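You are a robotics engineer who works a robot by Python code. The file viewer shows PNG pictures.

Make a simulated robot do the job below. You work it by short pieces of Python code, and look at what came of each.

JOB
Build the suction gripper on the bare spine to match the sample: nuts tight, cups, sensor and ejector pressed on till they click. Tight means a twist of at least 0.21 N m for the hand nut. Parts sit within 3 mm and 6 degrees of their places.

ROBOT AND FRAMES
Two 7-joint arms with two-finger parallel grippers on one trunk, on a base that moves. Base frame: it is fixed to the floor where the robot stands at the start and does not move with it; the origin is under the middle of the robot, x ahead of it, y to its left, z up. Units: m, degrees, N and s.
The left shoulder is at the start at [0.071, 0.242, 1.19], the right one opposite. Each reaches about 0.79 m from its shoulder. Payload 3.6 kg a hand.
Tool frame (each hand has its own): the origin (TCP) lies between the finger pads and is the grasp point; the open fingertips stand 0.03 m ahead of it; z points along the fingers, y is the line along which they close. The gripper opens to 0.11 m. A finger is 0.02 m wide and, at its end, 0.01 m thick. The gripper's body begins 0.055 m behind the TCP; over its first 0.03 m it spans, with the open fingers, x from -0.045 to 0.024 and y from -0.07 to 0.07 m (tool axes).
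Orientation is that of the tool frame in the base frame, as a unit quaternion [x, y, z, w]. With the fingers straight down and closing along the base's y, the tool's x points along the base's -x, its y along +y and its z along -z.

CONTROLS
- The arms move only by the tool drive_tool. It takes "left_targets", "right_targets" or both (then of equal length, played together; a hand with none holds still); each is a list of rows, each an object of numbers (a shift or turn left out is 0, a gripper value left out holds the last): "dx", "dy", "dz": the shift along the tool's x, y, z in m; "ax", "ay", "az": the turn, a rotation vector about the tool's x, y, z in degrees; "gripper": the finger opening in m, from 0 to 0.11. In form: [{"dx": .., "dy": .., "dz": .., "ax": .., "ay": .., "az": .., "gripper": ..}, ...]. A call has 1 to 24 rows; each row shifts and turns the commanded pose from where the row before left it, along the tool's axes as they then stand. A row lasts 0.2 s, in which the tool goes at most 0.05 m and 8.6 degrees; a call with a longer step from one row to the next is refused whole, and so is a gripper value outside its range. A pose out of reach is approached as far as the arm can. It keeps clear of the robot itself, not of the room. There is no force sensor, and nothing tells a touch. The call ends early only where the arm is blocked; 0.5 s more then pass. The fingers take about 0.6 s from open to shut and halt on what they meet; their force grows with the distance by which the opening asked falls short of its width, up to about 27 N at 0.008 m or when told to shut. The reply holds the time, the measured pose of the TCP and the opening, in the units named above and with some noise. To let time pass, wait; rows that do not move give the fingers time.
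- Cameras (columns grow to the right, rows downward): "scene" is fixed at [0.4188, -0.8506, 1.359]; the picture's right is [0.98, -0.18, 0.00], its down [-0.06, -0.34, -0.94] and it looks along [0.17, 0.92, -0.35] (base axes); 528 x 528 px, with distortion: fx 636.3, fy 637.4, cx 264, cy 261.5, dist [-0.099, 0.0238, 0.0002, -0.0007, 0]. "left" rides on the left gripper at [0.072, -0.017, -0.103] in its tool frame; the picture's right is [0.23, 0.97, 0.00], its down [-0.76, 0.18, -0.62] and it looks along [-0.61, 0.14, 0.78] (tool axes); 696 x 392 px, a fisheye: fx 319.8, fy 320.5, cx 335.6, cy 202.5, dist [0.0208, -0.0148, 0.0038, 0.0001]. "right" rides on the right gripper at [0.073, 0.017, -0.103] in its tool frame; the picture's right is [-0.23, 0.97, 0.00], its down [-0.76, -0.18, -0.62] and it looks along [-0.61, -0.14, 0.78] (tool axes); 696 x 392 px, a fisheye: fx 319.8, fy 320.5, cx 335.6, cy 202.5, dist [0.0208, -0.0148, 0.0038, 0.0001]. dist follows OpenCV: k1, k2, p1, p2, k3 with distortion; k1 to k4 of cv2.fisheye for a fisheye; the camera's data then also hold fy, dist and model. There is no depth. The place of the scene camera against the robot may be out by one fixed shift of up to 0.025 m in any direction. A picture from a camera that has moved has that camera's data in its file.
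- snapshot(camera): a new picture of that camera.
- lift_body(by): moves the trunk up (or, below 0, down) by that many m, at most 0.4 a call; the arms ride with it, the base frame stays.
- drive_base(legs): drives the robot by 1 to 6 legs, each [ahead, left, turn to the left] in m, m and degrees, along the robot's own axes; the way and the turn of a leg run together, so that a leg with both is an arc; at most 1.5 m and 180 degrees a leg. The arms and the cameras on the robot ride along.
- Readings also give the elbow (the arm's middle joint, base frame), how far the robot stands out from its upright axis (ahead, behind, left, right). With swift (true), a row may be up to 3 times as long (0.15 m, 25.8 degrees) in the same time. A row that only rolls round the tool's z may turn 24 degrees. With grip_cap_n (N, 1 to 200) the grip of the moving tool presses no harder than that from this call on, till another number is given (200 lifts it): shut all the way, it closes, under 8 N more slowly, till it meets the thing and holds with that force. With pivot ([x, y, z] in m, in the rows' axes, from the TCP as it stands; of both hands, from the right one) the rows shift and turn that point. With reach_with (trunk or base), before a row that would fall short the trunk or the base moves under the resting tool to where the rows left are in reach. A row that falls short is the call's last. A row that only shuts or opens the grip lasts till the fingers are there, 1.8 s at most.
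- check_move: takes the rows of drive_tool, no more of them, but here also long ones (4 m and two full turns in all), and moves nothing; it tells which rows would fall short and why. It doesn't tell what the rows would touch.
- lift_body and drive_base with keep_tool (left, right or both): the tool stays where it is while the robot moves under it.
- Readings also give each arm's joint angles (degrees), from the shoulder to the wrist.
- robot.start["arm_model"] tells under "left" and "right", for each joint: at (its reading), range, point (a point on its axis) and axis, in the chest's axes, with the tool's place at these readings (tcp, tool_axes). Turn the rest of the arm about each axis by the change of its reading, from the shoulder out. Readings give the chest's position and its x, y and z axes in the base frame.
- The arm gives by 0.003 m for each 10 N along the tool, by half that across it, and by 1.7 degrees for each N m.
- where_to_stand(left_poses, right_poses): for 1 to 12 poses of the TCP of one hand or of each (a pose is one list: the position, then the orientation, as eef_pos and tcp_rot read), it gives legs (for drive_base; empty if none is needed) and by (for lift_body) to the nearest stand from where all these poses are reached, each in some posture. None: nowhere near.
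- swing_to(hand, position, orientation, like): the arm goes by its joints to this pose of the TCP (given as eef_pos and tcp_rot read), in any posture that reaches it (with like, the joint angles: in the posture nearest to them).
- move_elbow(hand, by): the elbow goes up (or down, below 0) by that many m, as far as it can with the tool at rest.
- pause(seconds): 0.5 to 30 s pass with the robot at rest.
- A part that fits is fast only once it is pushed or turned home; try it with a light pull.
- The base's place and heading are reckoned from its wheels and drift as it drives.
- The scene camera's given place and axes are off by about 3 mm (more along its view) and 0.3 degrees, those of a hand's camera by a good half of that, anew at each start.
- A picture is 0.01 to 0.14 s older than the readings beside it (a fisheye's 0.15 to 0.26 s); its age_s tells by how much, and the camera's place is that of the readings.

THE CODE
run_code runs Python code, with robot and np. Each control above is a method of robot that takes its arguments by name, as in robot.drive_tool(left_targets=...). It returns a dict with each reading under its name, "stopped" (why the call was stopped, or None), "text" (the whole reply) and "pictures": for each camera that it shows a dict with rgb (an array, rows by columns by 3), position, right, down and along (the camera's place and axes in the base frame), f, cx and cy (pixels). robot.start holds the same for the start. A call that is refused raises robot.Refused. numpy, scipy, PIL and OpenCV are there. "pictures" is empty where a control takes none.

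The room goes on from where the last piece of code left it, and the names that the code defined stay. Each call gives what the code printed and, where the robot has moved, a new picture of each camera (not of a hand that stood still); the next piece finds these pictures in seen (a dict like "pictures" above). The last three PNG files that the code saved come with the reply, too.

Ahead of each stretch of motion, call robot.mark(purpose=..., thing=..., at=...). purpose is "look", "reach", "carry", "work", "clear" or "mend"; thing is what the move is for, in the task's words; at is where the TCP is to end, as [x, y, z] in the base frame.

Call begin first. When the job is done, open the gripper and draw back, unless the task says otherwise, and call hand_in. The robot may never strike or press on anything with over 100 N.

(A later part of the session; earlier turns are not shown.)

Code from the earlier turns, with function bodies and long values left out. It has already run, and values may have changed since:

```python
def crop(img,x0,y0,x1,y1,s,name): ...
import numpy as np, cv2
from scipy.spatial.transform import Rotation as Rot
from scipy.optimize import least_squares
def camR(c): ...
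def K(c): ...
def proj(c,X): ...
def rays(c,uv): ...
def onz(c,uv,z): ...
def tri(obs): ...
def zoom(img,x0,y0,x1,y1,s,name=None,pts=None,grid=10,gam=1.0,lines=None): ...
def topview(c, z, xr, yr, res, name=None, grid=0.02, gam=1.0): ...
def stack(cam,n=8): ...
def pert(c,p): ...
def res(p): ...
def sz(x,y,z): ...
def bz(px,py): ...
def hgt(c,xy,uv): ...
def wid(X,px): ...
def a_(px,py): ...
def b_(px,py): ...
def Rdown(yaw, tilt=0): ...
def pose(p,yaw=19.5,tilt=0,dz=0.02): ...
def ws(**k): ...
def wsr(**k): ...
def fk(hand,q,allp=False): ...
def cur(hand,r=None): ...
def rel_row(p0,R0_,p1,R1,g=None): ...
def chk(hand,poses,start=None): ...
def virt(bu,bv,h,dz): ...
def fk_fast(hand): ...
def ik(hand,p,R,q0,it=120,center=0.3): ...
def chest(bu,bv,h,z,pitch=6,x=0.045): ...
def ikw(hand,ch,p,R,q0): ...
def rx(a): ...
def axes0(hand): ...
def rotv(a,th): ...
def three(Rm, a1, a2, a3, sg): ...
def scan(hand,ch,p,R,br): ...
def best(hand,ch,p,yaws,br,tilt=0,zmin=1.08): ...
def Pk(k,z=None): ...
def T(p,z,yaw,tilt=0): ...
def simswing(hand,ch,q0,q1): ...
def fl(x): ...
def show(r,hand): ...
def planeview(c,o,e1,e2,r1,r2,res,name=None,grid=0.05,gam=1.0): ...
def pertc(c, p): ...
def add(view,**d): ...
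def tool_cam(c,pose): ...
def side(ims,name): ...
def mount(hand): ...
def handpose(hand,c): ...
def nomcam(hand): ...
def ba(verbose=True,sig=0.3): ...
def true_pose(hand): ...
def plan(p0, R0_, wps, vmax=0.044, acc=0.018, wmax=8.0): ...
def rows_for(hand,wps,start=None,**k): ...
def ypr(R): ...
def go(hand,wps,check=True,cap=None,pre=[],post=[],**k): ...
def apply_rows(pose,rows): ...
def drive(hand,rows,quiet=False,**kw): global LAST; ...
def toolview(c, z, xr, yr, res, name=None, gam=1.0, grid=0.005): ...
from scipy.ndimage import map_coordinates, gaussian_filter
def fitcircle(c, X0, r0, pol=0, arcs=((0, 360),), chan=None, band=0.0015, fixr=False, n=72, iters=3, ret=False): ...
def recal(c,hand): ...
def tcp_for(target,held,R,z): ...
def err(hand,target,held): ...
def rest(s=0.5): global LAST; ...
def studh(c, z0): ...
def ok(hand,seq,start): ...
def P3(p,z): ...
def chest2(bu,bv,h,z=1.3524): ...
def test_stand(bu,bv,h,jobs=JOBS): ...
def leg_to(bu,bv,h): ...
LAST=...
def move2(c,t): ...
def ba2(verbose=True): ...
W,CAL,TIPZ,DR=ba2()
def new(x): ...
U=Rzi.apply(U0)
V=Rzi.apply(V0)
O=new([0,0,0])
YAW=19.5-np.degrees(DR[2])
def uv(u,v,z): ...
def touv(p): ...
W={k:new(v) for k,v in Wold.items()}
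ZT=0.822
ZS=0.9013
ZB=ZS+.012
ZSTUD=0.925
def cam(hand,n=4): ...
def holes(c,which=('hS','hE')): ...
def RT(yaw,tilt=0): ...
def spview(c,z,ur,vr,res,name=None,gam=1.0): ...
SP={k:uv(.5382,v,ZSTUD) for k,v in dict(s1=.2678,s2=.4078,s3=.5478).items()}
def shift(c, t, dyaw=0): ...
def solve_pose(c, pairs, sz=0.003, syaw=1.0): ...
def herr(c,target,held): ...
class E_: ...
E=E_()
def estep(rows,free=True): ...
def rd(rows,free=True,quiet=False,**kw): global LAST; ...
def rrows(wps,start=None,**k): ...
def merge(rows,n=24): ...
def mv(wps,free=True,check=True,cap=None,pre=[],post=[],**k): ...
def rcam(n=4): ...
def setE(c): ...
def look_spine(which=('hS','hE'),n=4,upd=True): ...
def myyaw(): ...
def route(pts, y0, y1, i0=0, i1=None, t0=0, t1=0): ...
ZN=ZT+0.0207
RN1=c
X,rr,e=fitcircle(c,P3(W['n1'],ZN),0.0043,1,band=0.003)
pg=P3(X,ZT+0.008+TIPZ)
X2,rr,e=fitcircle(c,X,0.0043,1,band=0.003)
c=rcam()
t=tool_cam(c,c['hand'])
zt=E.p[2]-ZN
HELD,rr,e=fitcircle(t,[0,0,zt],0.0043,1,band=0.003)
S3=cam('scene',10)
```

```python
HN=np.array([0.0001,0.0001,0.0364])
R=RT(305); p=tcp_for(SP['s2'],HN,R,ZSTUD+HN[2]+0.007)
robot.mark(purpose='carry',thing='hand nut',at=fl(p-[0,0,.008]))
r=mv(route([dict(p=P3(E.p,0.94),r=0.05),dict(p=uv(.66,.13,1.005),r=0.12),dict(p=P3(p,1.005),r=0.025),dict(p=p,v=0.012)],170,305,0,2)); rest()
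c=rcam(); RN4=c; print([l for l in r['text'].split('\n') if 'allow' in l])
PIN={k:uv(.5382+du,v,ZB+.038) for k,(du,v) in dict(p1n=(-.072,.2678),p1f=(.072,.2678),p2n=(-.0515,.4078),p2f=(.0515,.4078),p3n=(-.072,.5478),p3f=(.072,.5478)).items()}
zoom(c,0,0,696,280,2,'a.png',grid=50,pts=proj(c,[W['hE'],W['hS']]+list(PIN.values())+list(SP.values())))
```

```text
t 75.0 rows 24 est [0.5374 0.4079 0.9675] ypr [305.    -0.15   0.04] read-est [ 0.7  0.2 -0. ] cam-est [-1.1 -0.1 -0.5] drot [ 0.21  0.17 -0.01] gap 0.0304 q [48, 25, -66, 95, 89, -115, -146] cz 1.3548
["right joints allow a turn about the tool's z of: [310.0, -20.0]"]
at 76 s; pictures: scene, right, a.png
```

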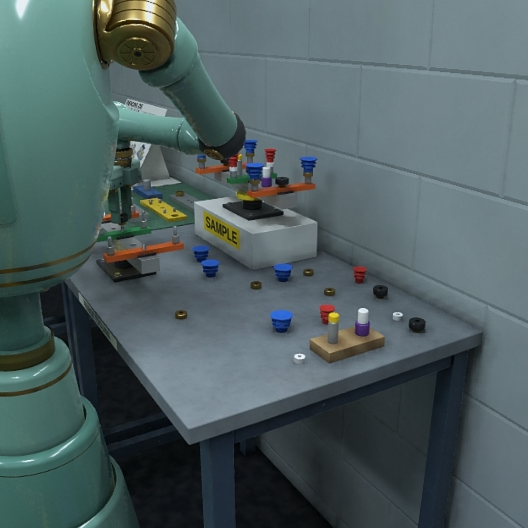

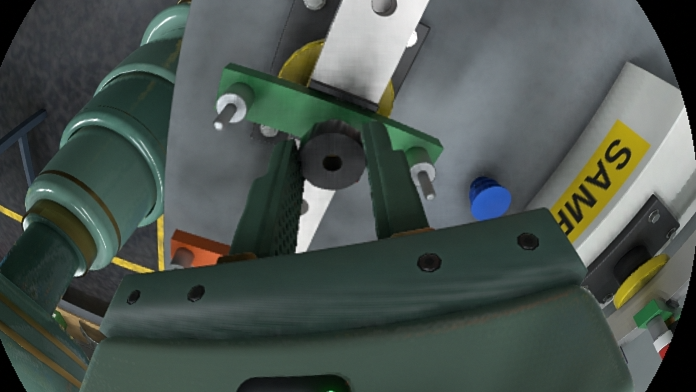

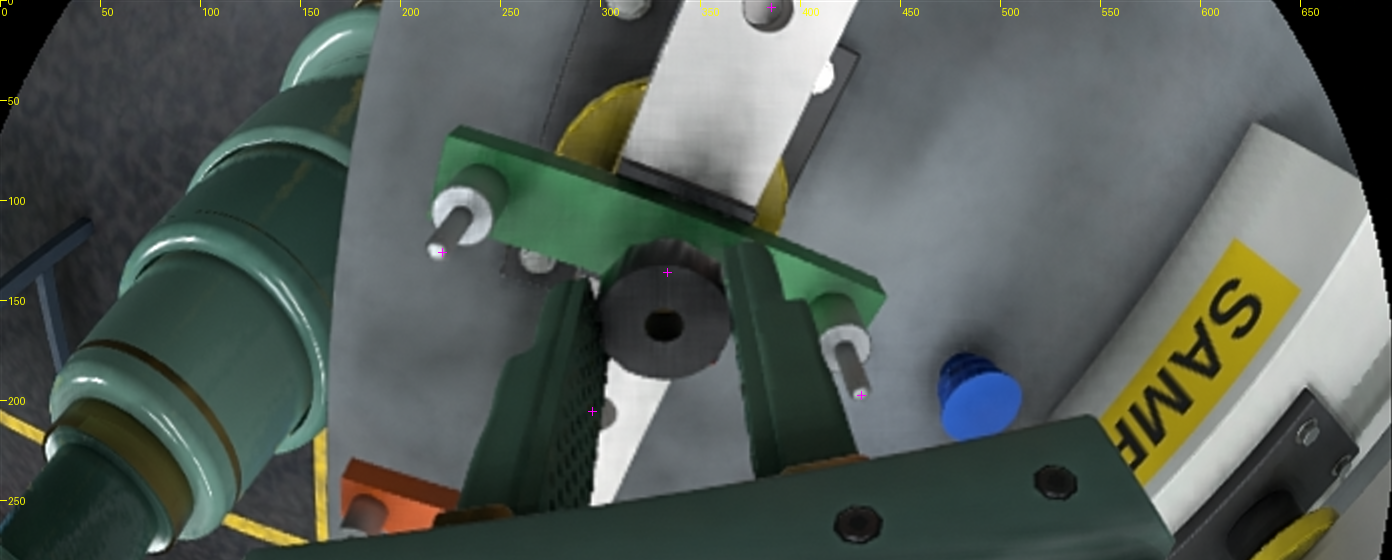

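```python
U0S=.5382; VS=dict(s1=.2678,s2=.4078,s3=.5478); HALF=dict(s1=.072,s2=.0515,s3=.072); ZSH=ZB+.018; ZPIN=ZB+.038
EXTRA=[]   # mounted parts: (u,v,r,z0,z1)
HELDCYL=[] # held part in the tool frame: (x,y,r,z0,z1)
def solids():
    cyl=[(U0S,v,.004,ZS,ZSTUD) for v in VS.values()]+list(EXTRA); box=[(U0S-.02,U0S+.02,.2328,.5828,ZS-.025,ZS)]
    for k,v in VS.items():
        h=HALF[k]; box+=[(U0S-h-.013,U0S+h+.013,v-.0125,v+.0125,ZS,ZB),(U0S-.02,U0S+.02,v-.0175,v+.0175,ZS,ZS+.005)]
        for s in(-1,1): cyl+=[(U0S+s*h,v,.0075,ZB,ZSH),(U0S+s*h,v,.0035,ZSH,ZPIN)]
    return cyl,box
def visible(c,X,gap,m=0.0018):
    d=c['position']-X; L=np.linalg.norm(d,axis=1); d/=L[:,None]; s=np.arange(0.004,0.17,0.0015)
    Q=X[:,None,:]+d[:,None,:]*s[None,:,None]; hit=np.zeros(Q.shape[:2],bool)
    u=(Q-O)@U; v=(Q-O)@V; z=Q[...,2]; cyl,box=solids()
    for a,b,r,z0,z1 in cyl: hit|=(np.hypot(u-a,v-b)<r+m)&(z>z0)&(z<z1+.001)
    for a,b,e,f,z0,z1 in box: hit|=(u>a-m)&(u<b+m)&(v>e-m)&(v<f+m)&(z>z0)&(z<z1+.0005)
    if 'hand' in c and gap is not None:
        p,R=c['hand']; t=(Q-p)@R.as_matrix(); x,y,zz=t[...,0],np.abs(t[...,1]),t[...,2]
        hit|=(np.abs(x)<.0105+m)&(y>gap/2-m)&(y<gap/2+np.where(zz>.010,.011,.016)+m)&(zz<TIPZ+m)
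        hit|=(x<.026)&(y<.075)&(zz<-.045)
        for a,b,r,z0,z1 in HELDCYL: hit|=(np.hypot(t[...,0]-a,t[...,1]-b)<r+m)&(zz>z0-.001)&(zz<z1+.001)
    q=proj(c,X); H,Wd=c['rgb'].shape[:2]
    return ~(hit&(s[None,:]<L[:,None])).any(1)&(q[:,0]>8)&(q[:,0]<Wd-8)&(q[:,1]>5)&(q[:,1]<H-5)&(np.hypot(q[:,0]-336,q[:,1]-202)<345)
def circ(X,r,pol,n=40):
    a=np.linspace(0,2*np.pi,n,endpoint=False); D=np.c_[np.cos(a),np.sin(a),0*a]; return X+D*r,D,np.full(n,pol)
def seg(A,B,N,pol,step=0.003):
    n=max(2,int(np.linalg.norm(B-A)/step)); return A+(B-A)*np.linspace(0,1,n)[:,None],np.tile(N,(n,1)),np.full(n,pol)
def spine_model():
    M={'hS':circ(W['hS'],.0064,1),'hE':circ(W['hE'],.0084,1)}
    for s in(-1,1):
        for a,b in((.289,.387),(.429,.527),(.2345,.248),(.568,.581)): M['e%d%.2f'%(s,a)]=seg(uv(U0S+s*.02,a,ZS),uv(U0S+s*.02,b,ZS),s*U,-1)
    M['end1']=seg(uv(U0S-.017,.2328,ZS),uv(U0S+.017,.2328,ZS),-V,-1); M['end2']=seg(uv(U0S-.017,.5828,ZS),uv(U0S+.017,.5828,ZS),V,-1)
    return M
def measure_edges(c,X,N,pol,band):
    g=np.asarray(c['rgb'],np.float32).mean(2); ds=np.arange(-band,band,0.00005)
    q=proj(c,(X[:,None,:]+N[:,None,:]*ds[None,:,None]).reshape(-1,3)); prof=map_coordinates(g,[q[:,1],q[:,0]],order=3,mode='nearest').reshape(len(X),-1)
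    gr=np.gradient(gaussian_filter(prof,(0,3)),axis=1); gr=np.where(pol[:,None]==0,np.abs(gr),gr*pol[:,None]); k=gr.argmax(1)
    good=(k>1)&(k<len(ds)-2)&(gr.max(1)>0.5); return proj(c,X+N*ds[k][:,None]),good
def fit_pose(c,M,gap,band=0.0025,sz=0.0015,syaw=0.3,verbose=True,maxd=0.16):
    names=np.concatenate([[k]*len(v[0]) for k,v in M.items()]); X,N,pol=[np.concatenate([v[i] for v in M.values()]) for i in range(3)]
    vis=visible(c,X,gap)&(np.linalg.norm((X-c['hand'][0])[:,:2],axis=1)<maxd); X,N,pol,names=X[vis],N[vis],pol[vis],names[vis]; p=np.zeros(4)
    for b in(band,0.0012,0.0008):
        q,good=measure_edges(shift(c,p[:3],p[3]),X,N,pol,b); d=rays(c,q)
        def f(p):
            cc=shift(c,p[:3],p[3]); dd=Rot.from_euler('z',p[3]).apply(d); P=cc['position']+dd*((X[:,2]-cc['position'][2])/dd[:,2])[:,None]
            return np.r_[(((P-X)*N).sum(1)*good)/0.00035,p[2]/sz,np.degrees(p[3])/syaw,p[:2]/0.003]
        s=least_squares(f,p,x_scale=0.001,loss='soft_l1',f_scale=0.7); p=s.x
    sd=np.sqrt(np.diag(np.linalg.inv(s.jac.T@s.jac))); rs=s.fun[:-4]*0.35; c2=shift(c,p[:3],p[3]); c2['edges']=q[good]
    if verbose: print('fix u,v,z,yaw',np.round([p[:3]@U*1e3,p[:3]@V*1e3,p[2]*1e3,np.degrees(p[3])],2),'sd',np.round(sd[:3]*1e3,2),'n',good.sum(),'rms',np.round(np.sqrt(np.mean(rs[good]**2)),2),{str(k):(int((good&(names==k)).sum()),float(np.round(np.mean(rs[good&(names==k)]),2))) for k in M if (good&(names==k)).any()})
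    return c2
HELDCYL=[(0,0,.0155,.0157,.030),(0,0,.009,.030,.0364)]
c2=fit_pose(RN4,spine_model(),0.0304); e=herr(c2,SP['s2'],HN)
def shoulder(c,k,r0=.0075,z=None,gap=0.03):
    z=z or ZSH; X0=P3(PIN[k],z); Xc,N,pol=circ(X0,r0,0,72); vis=visible(c,Xc,gap); an=np.degrees(np.arctan2(N[vis,1],N[vis,0]))
    return fitcircle(c,X0,r0,-1,arcs=[(a,a+1) for a in an],band=0.002)
for k in('p2n','p2f'):
    X,rr,e_=shoulder(c2,k); print(k,touv(X),rr,e_)
zoom(c2,180,0,480,260,4,'a.png',grid=50,pts=c2['edges'])
```

```text
fix u,v,z,yaw [ 0.51  0.48 -0.58 -0.29] sd [0.12 0.12 0.51] n 54 rms 0.13 {'hS': (19, 0.01), 'hE': (2, -0.1), 'e-10.43': (13, -0.0), 'e10.29': (3, 0.14), 'e10.43': (17, -0.02)}
held - target (u,v,z) mm [-0.26  0.8   5.53] yaw 304.7
p2n [0.4858 0.4087 0.9313] 0.00755245730026842 0.052512309487488563
p2f [0.5891 0.4085 0.9313] 0.007488656118214555 0.07707241935190069
at 76 s; pictures: a.png
```

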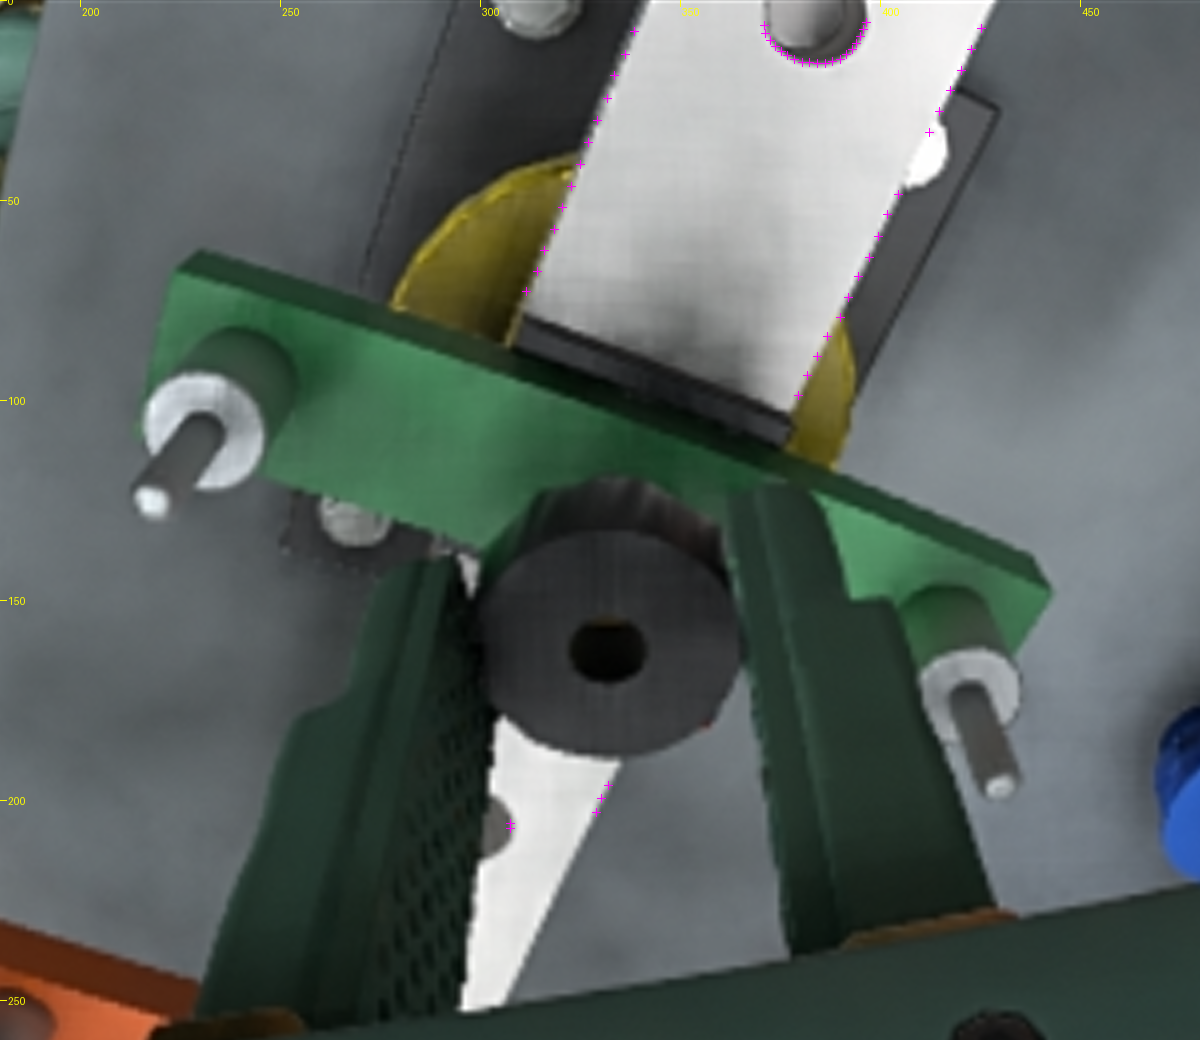

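```python
HALF['s2']=0.052; ZSH=ZB+.017; PIN['p2n']=uv(U0S-.052,.4078,ZPIN); PIN['p2f']=uv(U0S+.052,.4078,ZPIN)
setE(c2); R=RT(304.7); p=tcp_for(SP['s2'],HN,R,ZSTUD+HN[2]-0.003)
robot.mark(purpose='work',thing='hand nut',at=fl(p-[0,0,.009]))
r=mv([dict(p=P3(p,E.p[2]-0.003),R=R,r=0.001,v=0.004),dict(p=p,R=R,v=0.003)],free=False); rest()
c=rcam(); c2=fit_pose(c,spine_model(),0.0304,sz=0.003); e=herr(c2,SP['s2'],HN)
def held_now(c,z=0.0157,r0=0.0043):
    t=tool_cam(c,c['hand']); X,rr,e=fitcircle(t,[0,0,z],r0,1,band=0.003); print('held',np.round(X*1e3,2),round(rr*1e3,2),round(e,2)); return X
held_now(c)
Lc=cam('left',6); zoom(Lc,280,30,390,140,8,'a.png',grid=0,gam=.7).rotate(180).save('a.png')
```

```text
t 76.4 rows 3 est [0.5382 0.4077 0.9584] ypr [304.7  -0.    0. ] read-est [-0.   0.2  1.3] cam-est [-0.8  0.2  1.3] drot [-0.43 -0.22  0.16] gap 0.0304 q [47, 25, -66, 94, 88, -114, -147] cz 1.3548
fix u,v,z,yaw [0.78 0.5  1.01 0.14] sd [0.16 0.12 0.57] n 51 rms 0.12 {'hS': (19, 0.03), 'e-10.43': (13, -0.02), 'e10.29': (2, -0.06), 'e10.43': (17, 0.01)}
held - target (u,v,z) mm [ 0.78  0.5  -1.99] yaw 304.84
held [-0.34  0.11 15.7 ] 4.01 0.14
at 77 s; pictures: scene, right, a.png
```

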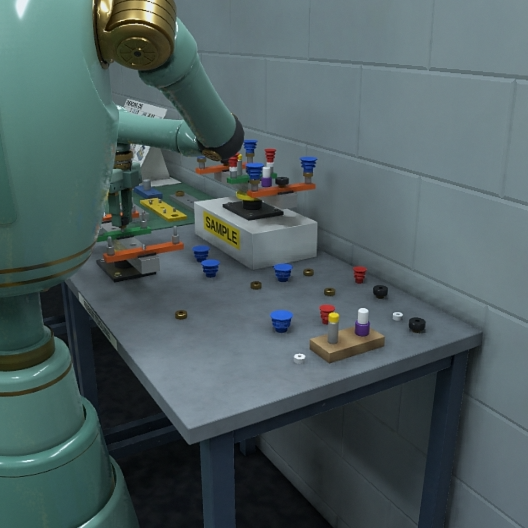

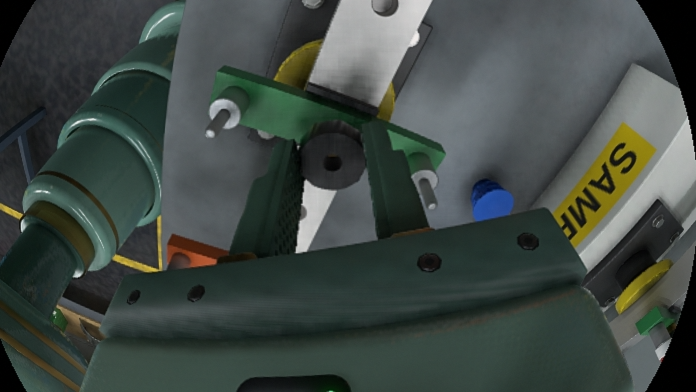

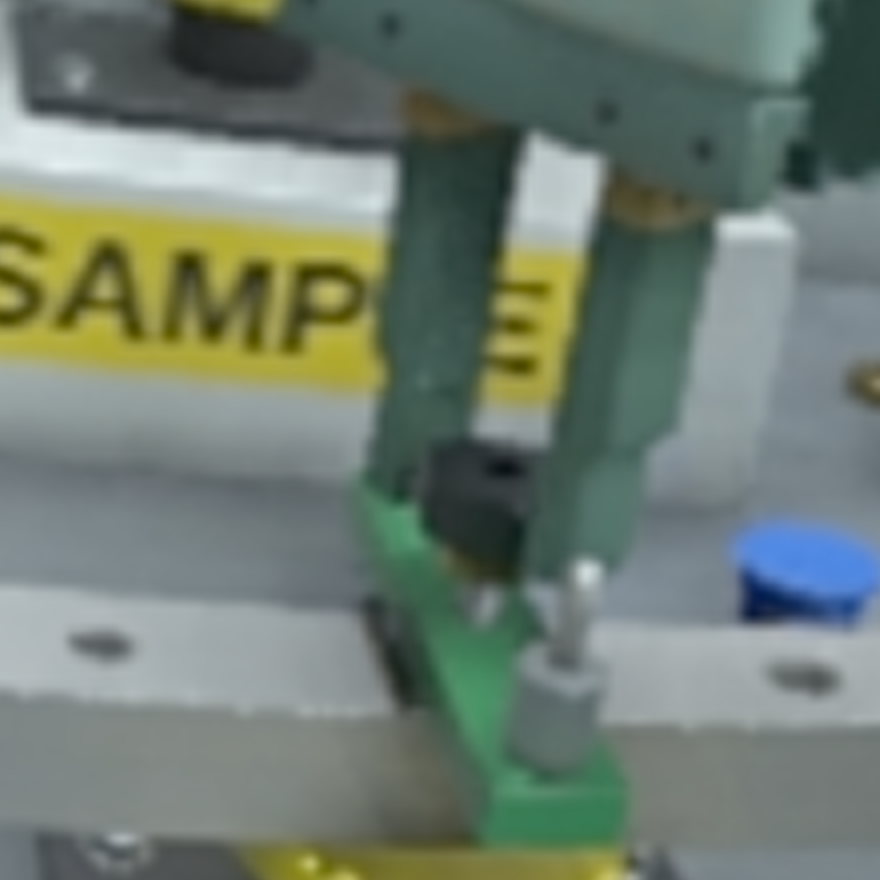

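```python
def roll_rows(deg,dz=0.0,g=None,step=24.0,ease=True):
    n=int(np.ceil(abs(deg)/step))
    if ease and n>2:
        n=int(np.ceil(abs(deg)/step+0.8)); w=np.ones(n); w[0]=w[-1]=0.6
    else: w=np.ones(n)
    w/=w.sum(); rows=[dict(az=float(deg*x),dz=float(dz*x)) for x in w]
    if g is not None: rows[0]['gripper']=g
    return rows
d=E.R.inv().apply(0.0004*U+0.00025*V)
rows=[dict(dx=float(d[0]),dy=float(d[1]),dz=0.0005,az=6.)]+roll_rows(300,0.001)
print(robot.check_move(right_targets=rows)['text'])
r=rd(rows,free=False); rest()
c=rcam(); c2=fit_pose(c,spine_model(),LAST['right_finger_gap'],sz=0.003); e=herr(c2,SP['s2'],HN); held_now(c)
zoom(c2,180,0,480,260,3,'a.png',grid=50,pts=c2['edges'])
```

```text
every row is in reach
t 80.3 rows 15 est [0.5386 0.4079 0.9569] ypr [358.7  -0.    0. ] read-est [-0.6 -1.1 -0.8] cam-est [-0.7 -0.6 -0.2] drot [-0.38  0.17  0.48] gap 0.0304 q [42, 23, -60, 94, 86, -120, 158] cz 1.3513
fix u,v,z,yaw [-0.45 -0.25 -0.01  0.27] sd [0.07 0.06 0.14] n 189 rms 0.18 {'hS': (40, 0.1), 'hE': (40, -0.02), 'e-10.29': (32, -0.04), 'e-10.43': (32, 0.07), 'e10.29': (19, 0.09), 'e10.43': (26, 0.2)}
held - target (u,v,z) mm [-0.17 -0.03 -4.51] yaw 358.97
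held [-0.51  0.07 15.7 ] 3.78 0.12
at 81 s; pictures: scene, right, a.png
```

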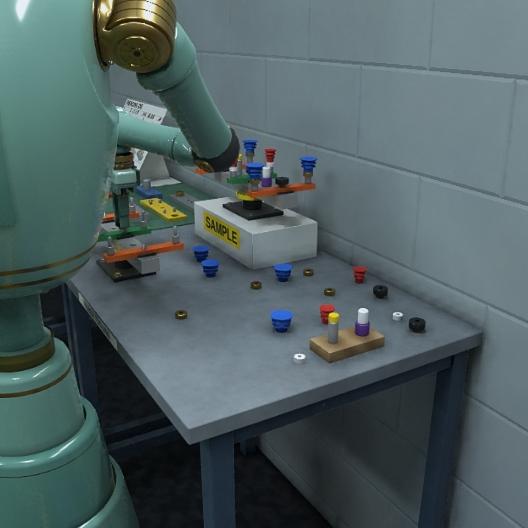

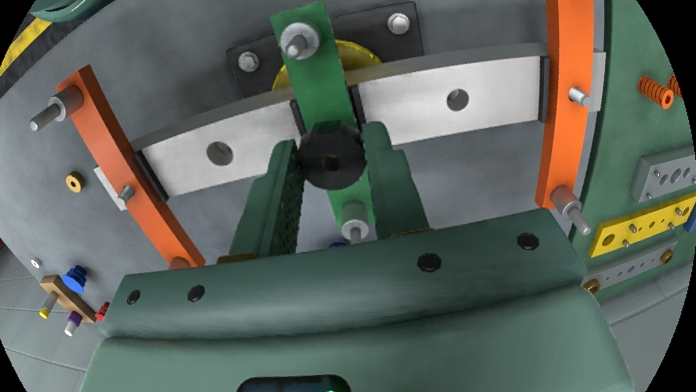

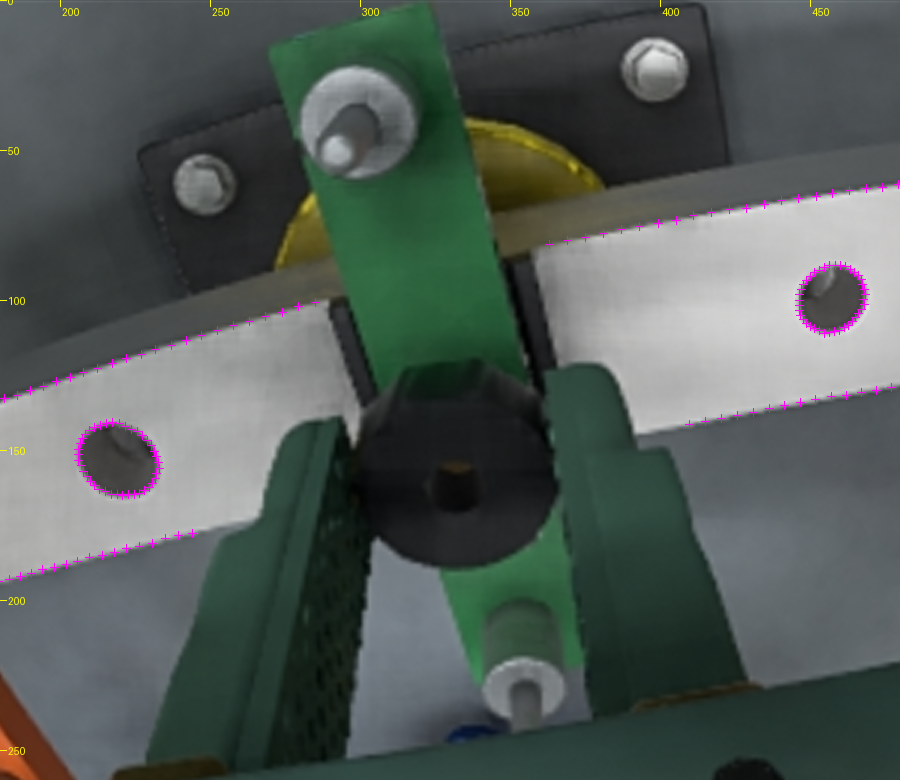

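```python
def nut_top(c,k,z0):
    # height of the nut's top from where its outline lies against the known stud axis
    t=c; best=None; X=P3(SP[k],z0); 
    p,R=c['hand']; a0=np.degrees(np.arctan2(*R.apply([1,0,0])[[1,0]]))
    Xf,rr,e=fitcircle(c,X,0.0148,1,arcs=((a0+140,a0+220),),band=0.003,fixr=True)
    dv=(Xf-X)@R.apply([1,0,0]); cx=(c['position']-X)@R.apply([1,0,0])+0.0148; dz=-dv*(c['position'][2]-z0)/cx
    print('nut top',round(z0+dz,4),'gap to bar mm',round((z0+dz-0.0207-ZB)*1e3,2),'fit',round(e,2)); return z0+dz
nut_top(c2,'s2',ZSTUD-0.0045+0.0207)
def stroke(k,depth,turn=320,back=320,pitch=0.003,cap=None,open_=0.042):
    # depth: nut bottom below the stud tip now
    p=P3(SP[k],ZSTUD-depth+HN[2]); d=E.R.inv().apply(p-E.p)
    rows=[dict(gripper=open_,dx=float(d[0]),dy=float(d[1]),dz=float(d[2]))]+[dict(gripper=open_)]+roll_rows(-back)
    rows[-1]['gripper']=0.034
    rd(rows+[dict(gripper=0.0)],free=True)
setE(c2); E.p=E.p+0.0003*U   # the stud held the hand 0.3 mm from its aim
stroke('s2',0.0045,back=322)
rest(); c=rcam(); c2=fit_pose(c,spine_model(),LAST['right_finger_gap'],sz=0.003); e=herr(c2,SP['s2'],HN); nut_top(c2,'s2',ZSTUD-0.0045+0.0207)
zoom(c2,240,60,440,220,4,'a.png',grid=50,gam=.6)
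```

```text
nut top 0.941 gap to bar mm 7.02 fit 0.1
t 85.4 rows 18 est [0.538  0.4079 0.9571] ypr [321.16   0.12  -0.03] read-est [-0.  -0.5  0.5] cam-est [-0.7  0.8  0. ] drot [-0.11 -0.15  0.26] gap 0.0308 q [47, 25, -67, 94, 88, -114, -163] cz 1.3516
fix u,v,z,yaw [ 0.09  0.27  0.64 -0.12] sd [0.13 0.12 0.48] n 96 rms 0.17 {'hS': (40, 0.19), 'e-10.29': (11, 0.01), 'e-10.43': (15, -0.14), 'e10.29': (3, -0.06), 'e10.43': (27, 0.0)}
held - target (u,v,z) mm [-0.08  0.43 -3.71] yaw 321.04
nut top 0.9388 gap to bar mm 4.84 fit 0.09
at 86 s; pictures: scene, right, a.png
```

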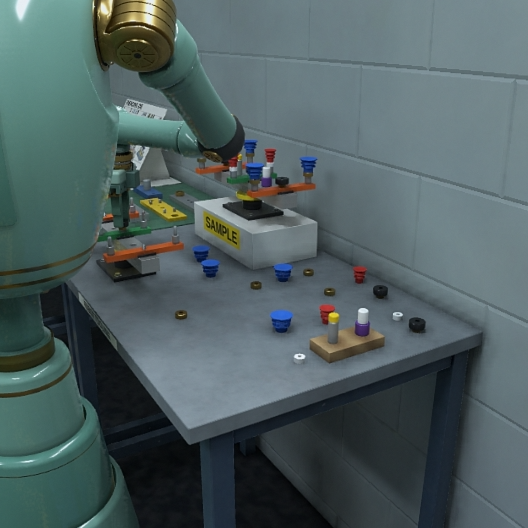

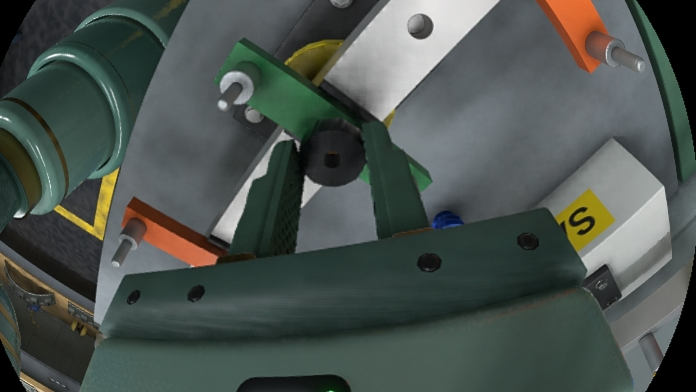

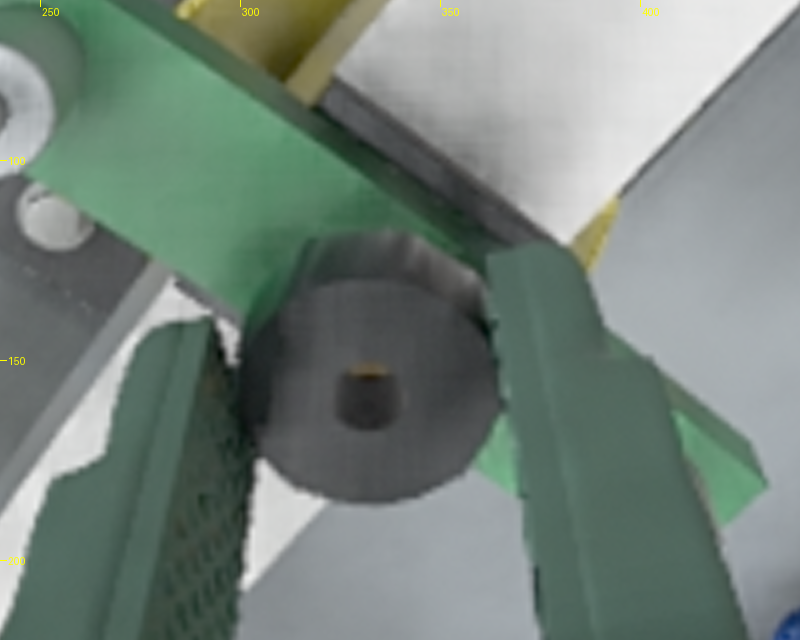

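```python
r=rd(roll_rows(324,0.0027),free=False); rest()
c=rcam(); c2=fit_pose(c,spine_model(),LAST['right_finger_gap'],sz=0.003); e=herr(c2,SP['s2'],HN); zt=nut_top(c2,'s2',ZSTUD-0.008+0.0207)
Lc=cam('left',6); side([zoom(c2,240,60,440,220,4,grid=50,gam=.6),zoom(Lc,300,35,365,105,9,grid=0,gam=.7).rotate(180)],'a.png')
```

```text
t 89.3 rows 15 est [0.538  0.4079 0.9544] ypr [357.16   0.08  -0.1 ] read-est [-0.7  1.1  2.7] cam-est [-1.7  0.7  1.3] drot [-0.19  0.02 -0.28] gap 0.0307 q [42, 22, -59, 94, 86, -120, 161] cz 1.3513
fix u,v,z,yaw [-0.14 -0.06  2.62 -0.48] sd [0.07 0.06 0.13] n 188 rms 0.15 {'hS': (40, 0.09), 'hE': (40, 0.01), 'e-10.29': (32, -0.04), 'e-10.43': (32, -0.01), 'e10.29': (18, 0.05), 'e10.43': (26, 0.11)}
held - target (u,v,z) mm [-0.39  0.06 -4.42] yaw 356.68
nut top 0.9381 gap to bar mm 4.12 fit 0.1
at 90 s; pictures: scene, right, a.png
```

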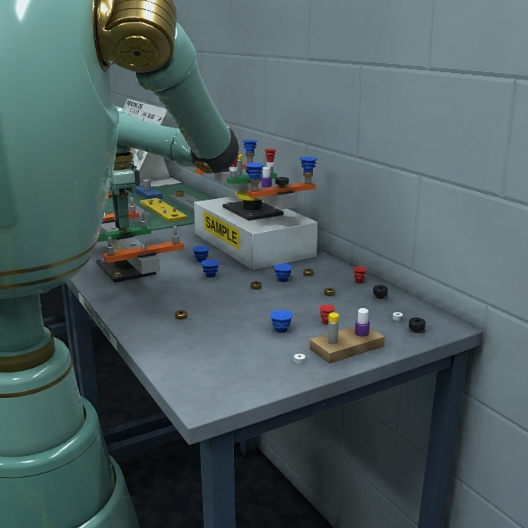

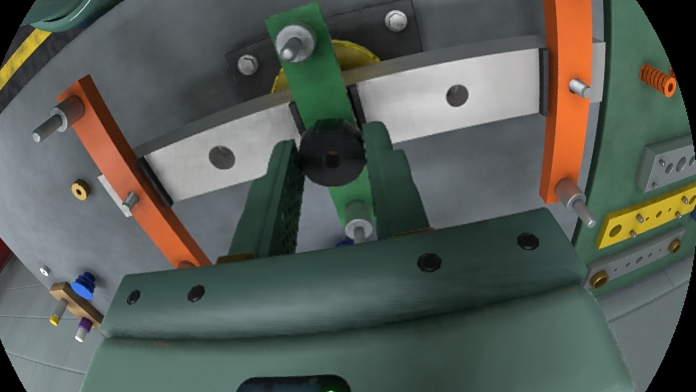

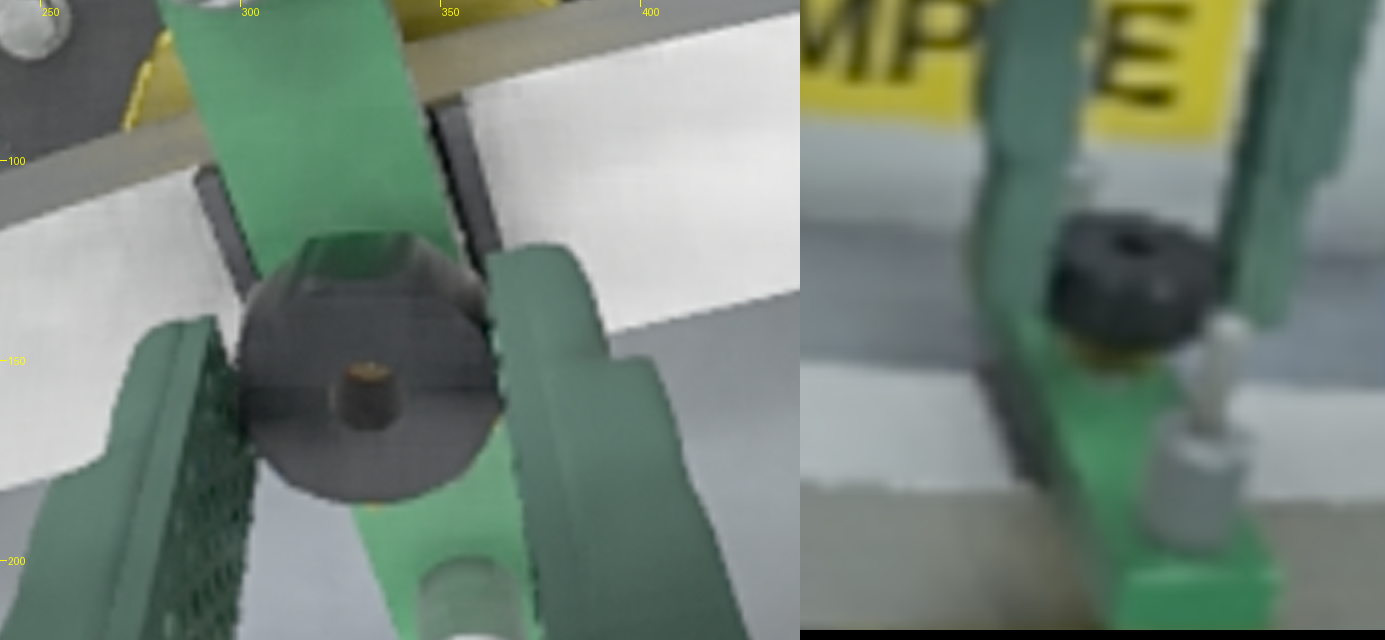

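```python
def j7(): return LAST['right_joint angles'][6]
def regrip(k,ztop,j7to=-166,open_=0.042):
    p=P3(SP[k],ztop+0.0157); d=E.R.inv().apply(p-E.p)
    rows=[dict(gripper=open_,dx=float(d[0]),dy=float(d[1]),dz=float(d[2])*0.6),dict(dz=float(d[2])*0.4)]+roll_rows(-(j7()-j7to))
    rows[-1]['gripper']=0.035
    return rd(rows+[dict(gripper=0.0)],free=False)
def turn(deg,pitch=0.00125): return rd(roll_rows(deg,pitch*deg/360),free=False)
def nutlook(k,z0,name=None):
    rest(); c=rcam(); c2=fit_pose(c,spine_model(),LAST['right_finger_gap'],sz=0.003); zt=nut_top(c2,k,z0); c2['ztop']=zt
    return c2
def nutimg(c): return toolview(c,c['hand'][0][2]-c['ztop'],(-.02,.025),(-.022,.022),0.0001,None,gam=.5,grid=0)
HELDCYL=[(0,0,.0155,.0157,.030),(0,0,.009,.030,.0364)]
ims=[]; zt=0.9381
for i in range(2):
    regrip('s2',zt); c0=rcam(2); c0['ztop']=zt
    turn(166-j7()); c=nutlook('s2',zt-0.0011); zt=c['ztop']; ims+=[nutimg(c0),nutimg(c)]
side(ims,'a.png')
```

```text
t 94.6 rows 18 est [0.5382 0.4078 0.9538] ypr [323.86   0.12  -0.04] read-est [ 0.7 -0.6 -0.8] cam-est [ 0.9 -0.2 -0.2] drot [-0.25  0.04  0.18] gap 0.0304 q [48, 25, -68, 94, 88, -112, -167] cz 1.3512
t 98.1 rows 15 est [0.5382 0.4078 0.9526] ypr [351.26   0.09  -0.09] read-est [ 0.7 -0.3 -0.2] cam-est [ 0.3  0.5 -1.1] drot [-0.2   0.08 -0.41] gap 0.0303 q [42, 22, -59, 93, 85, -120, 166] cz 1.3514
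fix u,v,z,yaw [ 0.64 -0.06 -0.06 -0.52] sd [0.07 0.06 0.13] n 185 rms 0.14 {'hS': (40, 0.1), 'hE': (40, 0.01), 'e-10.29': (31, 0.0), 'e-10.43': (32, 0.0), 'e10.29': (15, 0.11), 'e10.43': (27, 0.11)}
nut top 0.9369 gap to bar mm 2.93 fit 0.06
t 103.1 rows 18 est [0.5382 0.4078 0.9526] ypr [323.16   0.12  -0.04] read-est [ 0.3 -0.5 -0.3] cam-est [ 0.3  0.7 -1. ] drot [-0.08 -0.07  0.04] gap 0.0303 q [48, 25, -68, 94, 87, -112, -166] cz 1.3515
t 106.5 rows 15 est [0.5382 0.4078 0.9515] ypr [351.36   0.09  -0.09] read-est [ 0.6 -0.6 -0.5] cam-est [-0.1  0.9 -1.5] drot [ 0.18  0.1  -0.26] gap 0.0303 q [41, 22, -58, 94, 84, -120, 165] cz 1.3519
fix u,v,z,yaw [ 0.47  0.25 -0.21 -0.63] sd [0.07 0.06 0.13] n 185 rms 0.15 {'hS': (40, 0.07), 'hE': (40, 0.04), 'e-10.29': (31, -0.01), 'e-10.43': (32, -0.09), 'e10.29': (15, 0.16), 'e10.43': (27, -0.01)}
nut top 0.9357 gap to bar mm 1.68 fit 0.09
at 107 s; pictures: scene, right, a.png
```

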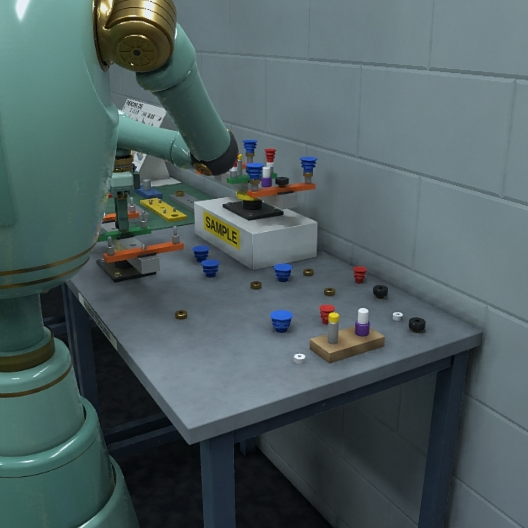

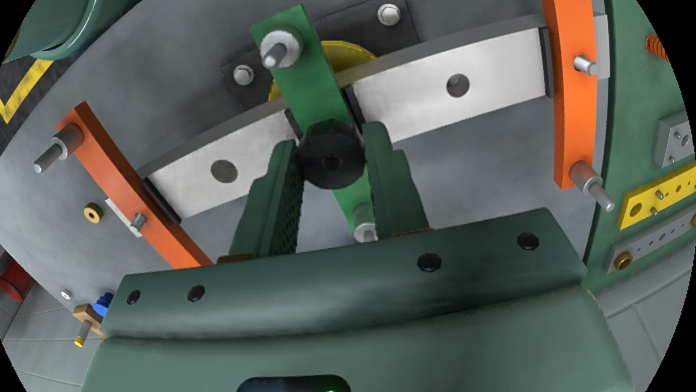

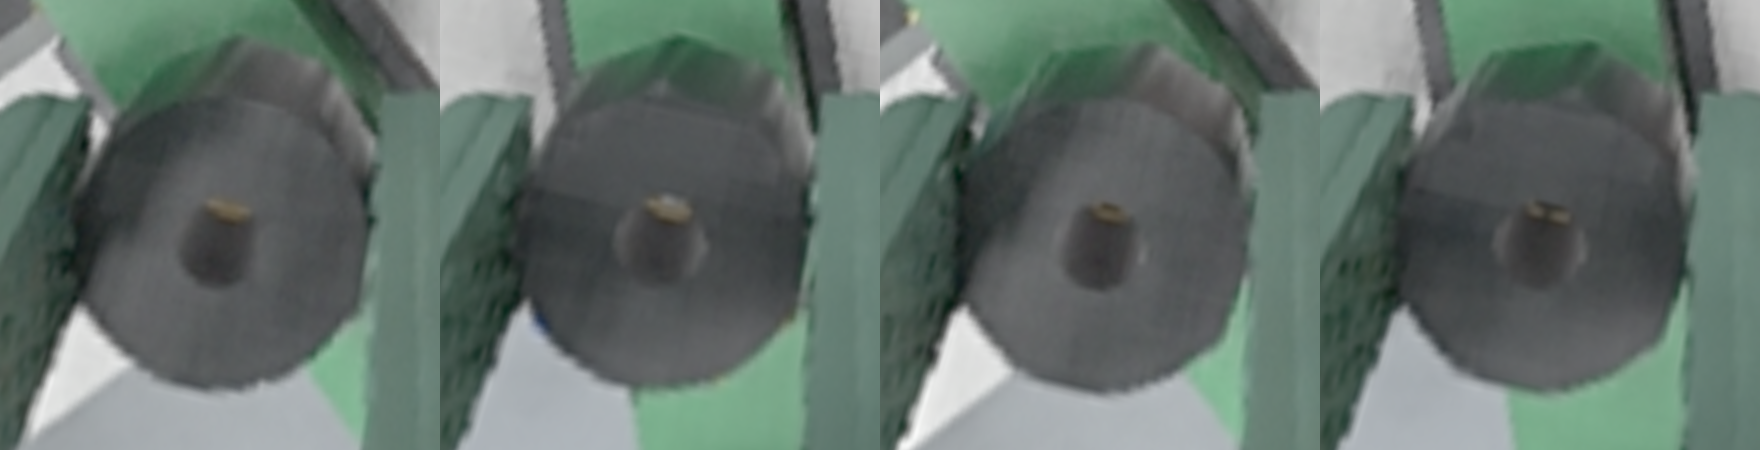

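```python
regrip('s2',zt); c0=rcam(2); c0['ztop']=zt
turn(166-j7()); c=nutlook('s2',zt-0.0011); zt=c['ztop']; side([nutimg(c0),nutimg(c)],'a.png')
```

```text
t 111.6 rows 18 est [0.5382 0.4078 0.9514] ypr [322.66   0.12  -0.04] read-est [ 0.1 -0.3 -0.6] cam-est [-1.   0.5 -1.2] drot [-0.27  0.05  0.03] gap 0.0303 q [48, 25, -69, 93, 88, -111, -166] cz 1.3519
t 115.1 rows 15 est [0.5382 0.4078 0.9502] ypr [351.16   0.09  -0.09] read-est [-0.   0.6 -0.1] cam-est [-1.3  0.7 -1. ] drot [-0.2   0.23 -0.27] gap 0.0303 q [40, 22, -57, 93, 84, -120, 165] cz 1.3518
fix u,v,z,yaw [-0.18 -0.01 -0.2  -0.71] sd [0.07 0.07 0.13] n 184 rms 0.15 {'hS': (40, 0.14), 'hE': (40, 0.01), 'e-10.29': (31, -0.0), 'e-10.43': (32, -0.01), 'e10.29': (14, 0.08), 'e10.43': (27, 0.08)}
nut top 0.9346 gap to bar mm 0.6 fit 0.08
at 116 s; pictures: scene, a.png
```

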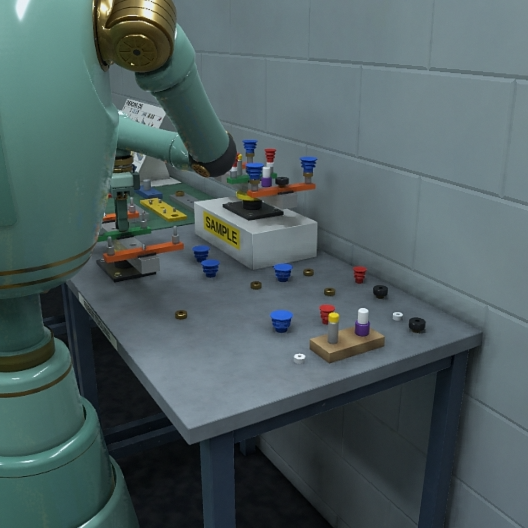

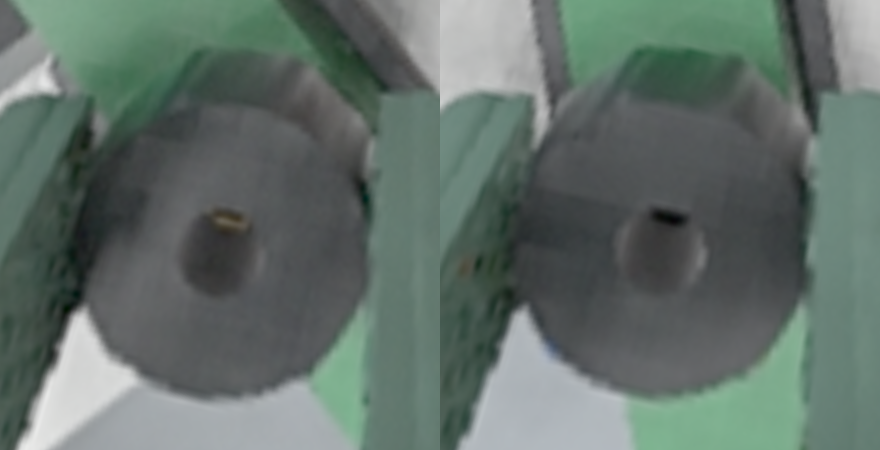

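```python
regrip('s2',zt); rest(); c0=rcam(); c0['ztop']=zt; fit_pose(c0,spine_model(),0.0303,sz=0.003)
turn(150); c=nutlook('s2',zt-0.0005); zt=c['ztop']; side([nutimg(c0),nutimg(c)],'a.png')
```

```text
t 120.1 rows 18 est [0.5382 0.4078 0.9503] ypr [322.56   0.12  -0.04] read-est [-1.2 -0.5 -1. ] cam-est [-0.2  0.6 -2.3] drot [-0.12 -0.13 -0.1 ] gap 0.0303 q [48, 25, -69, 93, 87, -111, -165] cz 1.3519
fix u,v,z,yaw [-0.06  0.3  -1.18 -0.29] sd [0.12 0.12 0.44] n 98 rms 0.14 {'hS': (40, 0.16), 'e-10.29': (12, 0.01), 'e-10.43': (15, -0.12), 'e10.29': (3, -0.01), 'e10.43': (28, 0.0)}
t 122.7 rows 8 est [0.5382 0.4078 0.9498] ypr [172.56  -0.09   0.09] read-est [ 0.7 -0.4 -0.7] cam-est [ 1.8 -1.1 -1.8] drot [0.07 0.   0.84] gap 0.0306 q [45, 24, -64, 93, 86, -114, -17] cz 1.3515
fix u,v,z,yaw [ 1.72 -0.2  -0.87  0.29] sd [0.07 0.06 0.13] n 186 rms 0.12 {'hS': (40, 0.01), 'hE': (40, 0.11), 'e-10.29': (26, 0.01), 'e-10.43': (16, -0.01), 'e10.29': (32, -0.01), 'e10.43': (32, 0.01)}
nut top 0.9347 gap to bar mm 0.73 fit 0.14
at 123 s; pictures: scene, right, a.png
```

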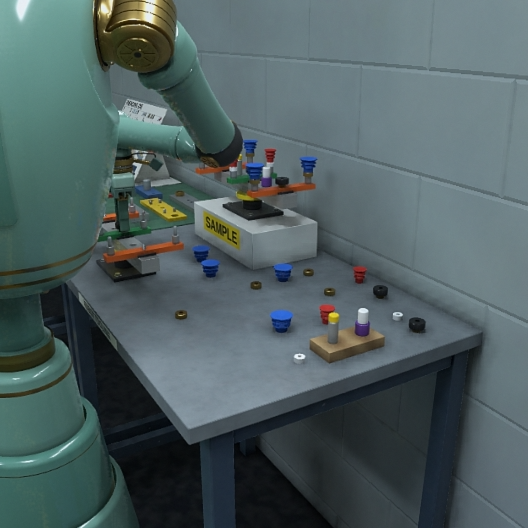

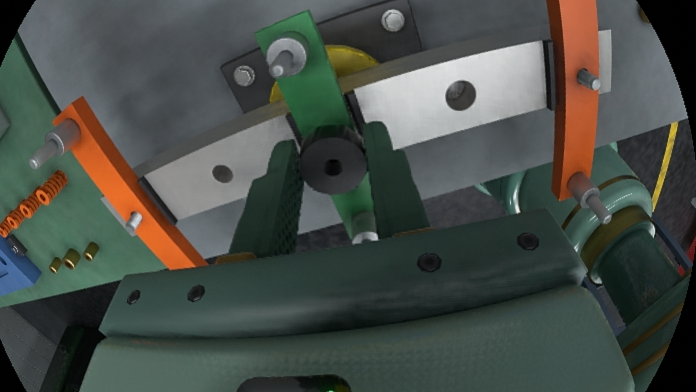

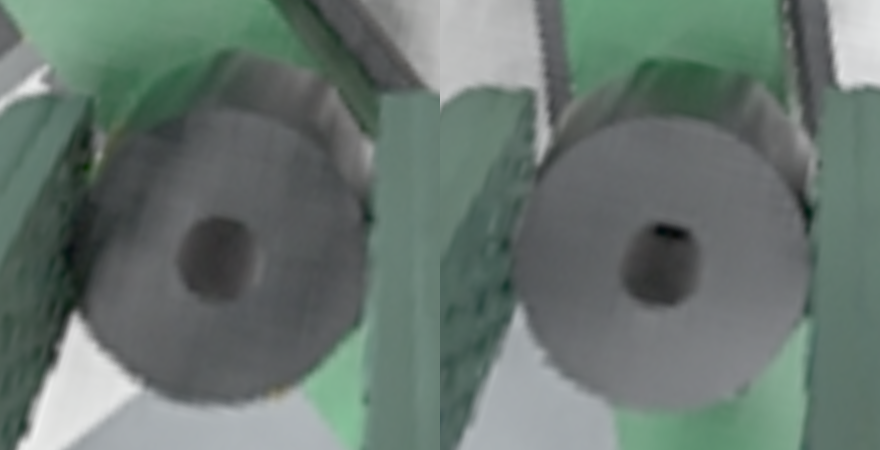

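```python
def nutworld(c,k,z): 
    p=touv(SP[k]); return planeview(c,O+[0,0,z],-V,U,(-p[1]-.024,-p[1]+.024),(p[0]-.024,p[0]+.024),0.0001,None,0,0.5)
ca=c
r=rd([dict(az=10.),dict(az=10.)],free=False); cb=nutlook('s2',0.9345)
r=rd([dict(gripper=0.044),dict(gripper=0.044)],free=False); cc=nutlook('s2',0.9345)
print('spring',ypr(cb['hand'][1])[0]-ypr(cc['hand'][1])[0])
side([nutworld(x,'s2',0.9205) for x in(ca,cb,cc)],'a.png')
side([nutworld(x,'s2',0.9343) for x in(ca,cb,cc)],'b.png')
```

```text
t 124.0 rows 2 est [0.5382 0.4078 0.9498] ypr [152.56  -0.11   0.06] read-est [ 0.9 -1.  -0.4] cam-est [ 2.  -0.6 -1.9] drot [-0.27 -0.02 -0.13] gap 0.0302 q [45, 24, -64, 93, 86, -115, 4] cz 1.3511
fix u,v,z,yaw [ 1.75 -1.   -0.36 -0.41] sd [0.12 0.13 0.41] n 120 rms 0.11 {'hE': (40, 0.11), 'e-10.29': (30, -0.02), 'e10.29': (19, -0.07), 'e10.43': (31, 0.01)}
nut top 0.9345 gap to bar mm 0.54 fit 0.07
t 125.2 rows 2 est [0.5382 0.4078 0.9498] ypr [152.56  -0.11   0.06] read-est [ 1.   0.9 -1. ] cam-est [ 2.   0.  -1.4] drot [-0.21  0.09 -0.14] gap 0.0442 q [45, 24, -64, 93, 86, -115, 4] cz 1.3507
fix u,v,z,yaw [ 2.13  0.02 -0.14 -0.47] sd [0.11 0.13 0.39] n 115 rms 0.1 {'hE': (40, 0.1), 'e-10.29': (27, -0.03), 'e-10.43': (4, 0.05), 'e10.29': (19, -0.08), 'e10.43': (25, 0.01)}
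nut top 0.9344 gap to bar mm 0.38 fit 0.06
spring 0.05989143235598249
at 126 s; pictures: scene, right, a.png, b.png
```

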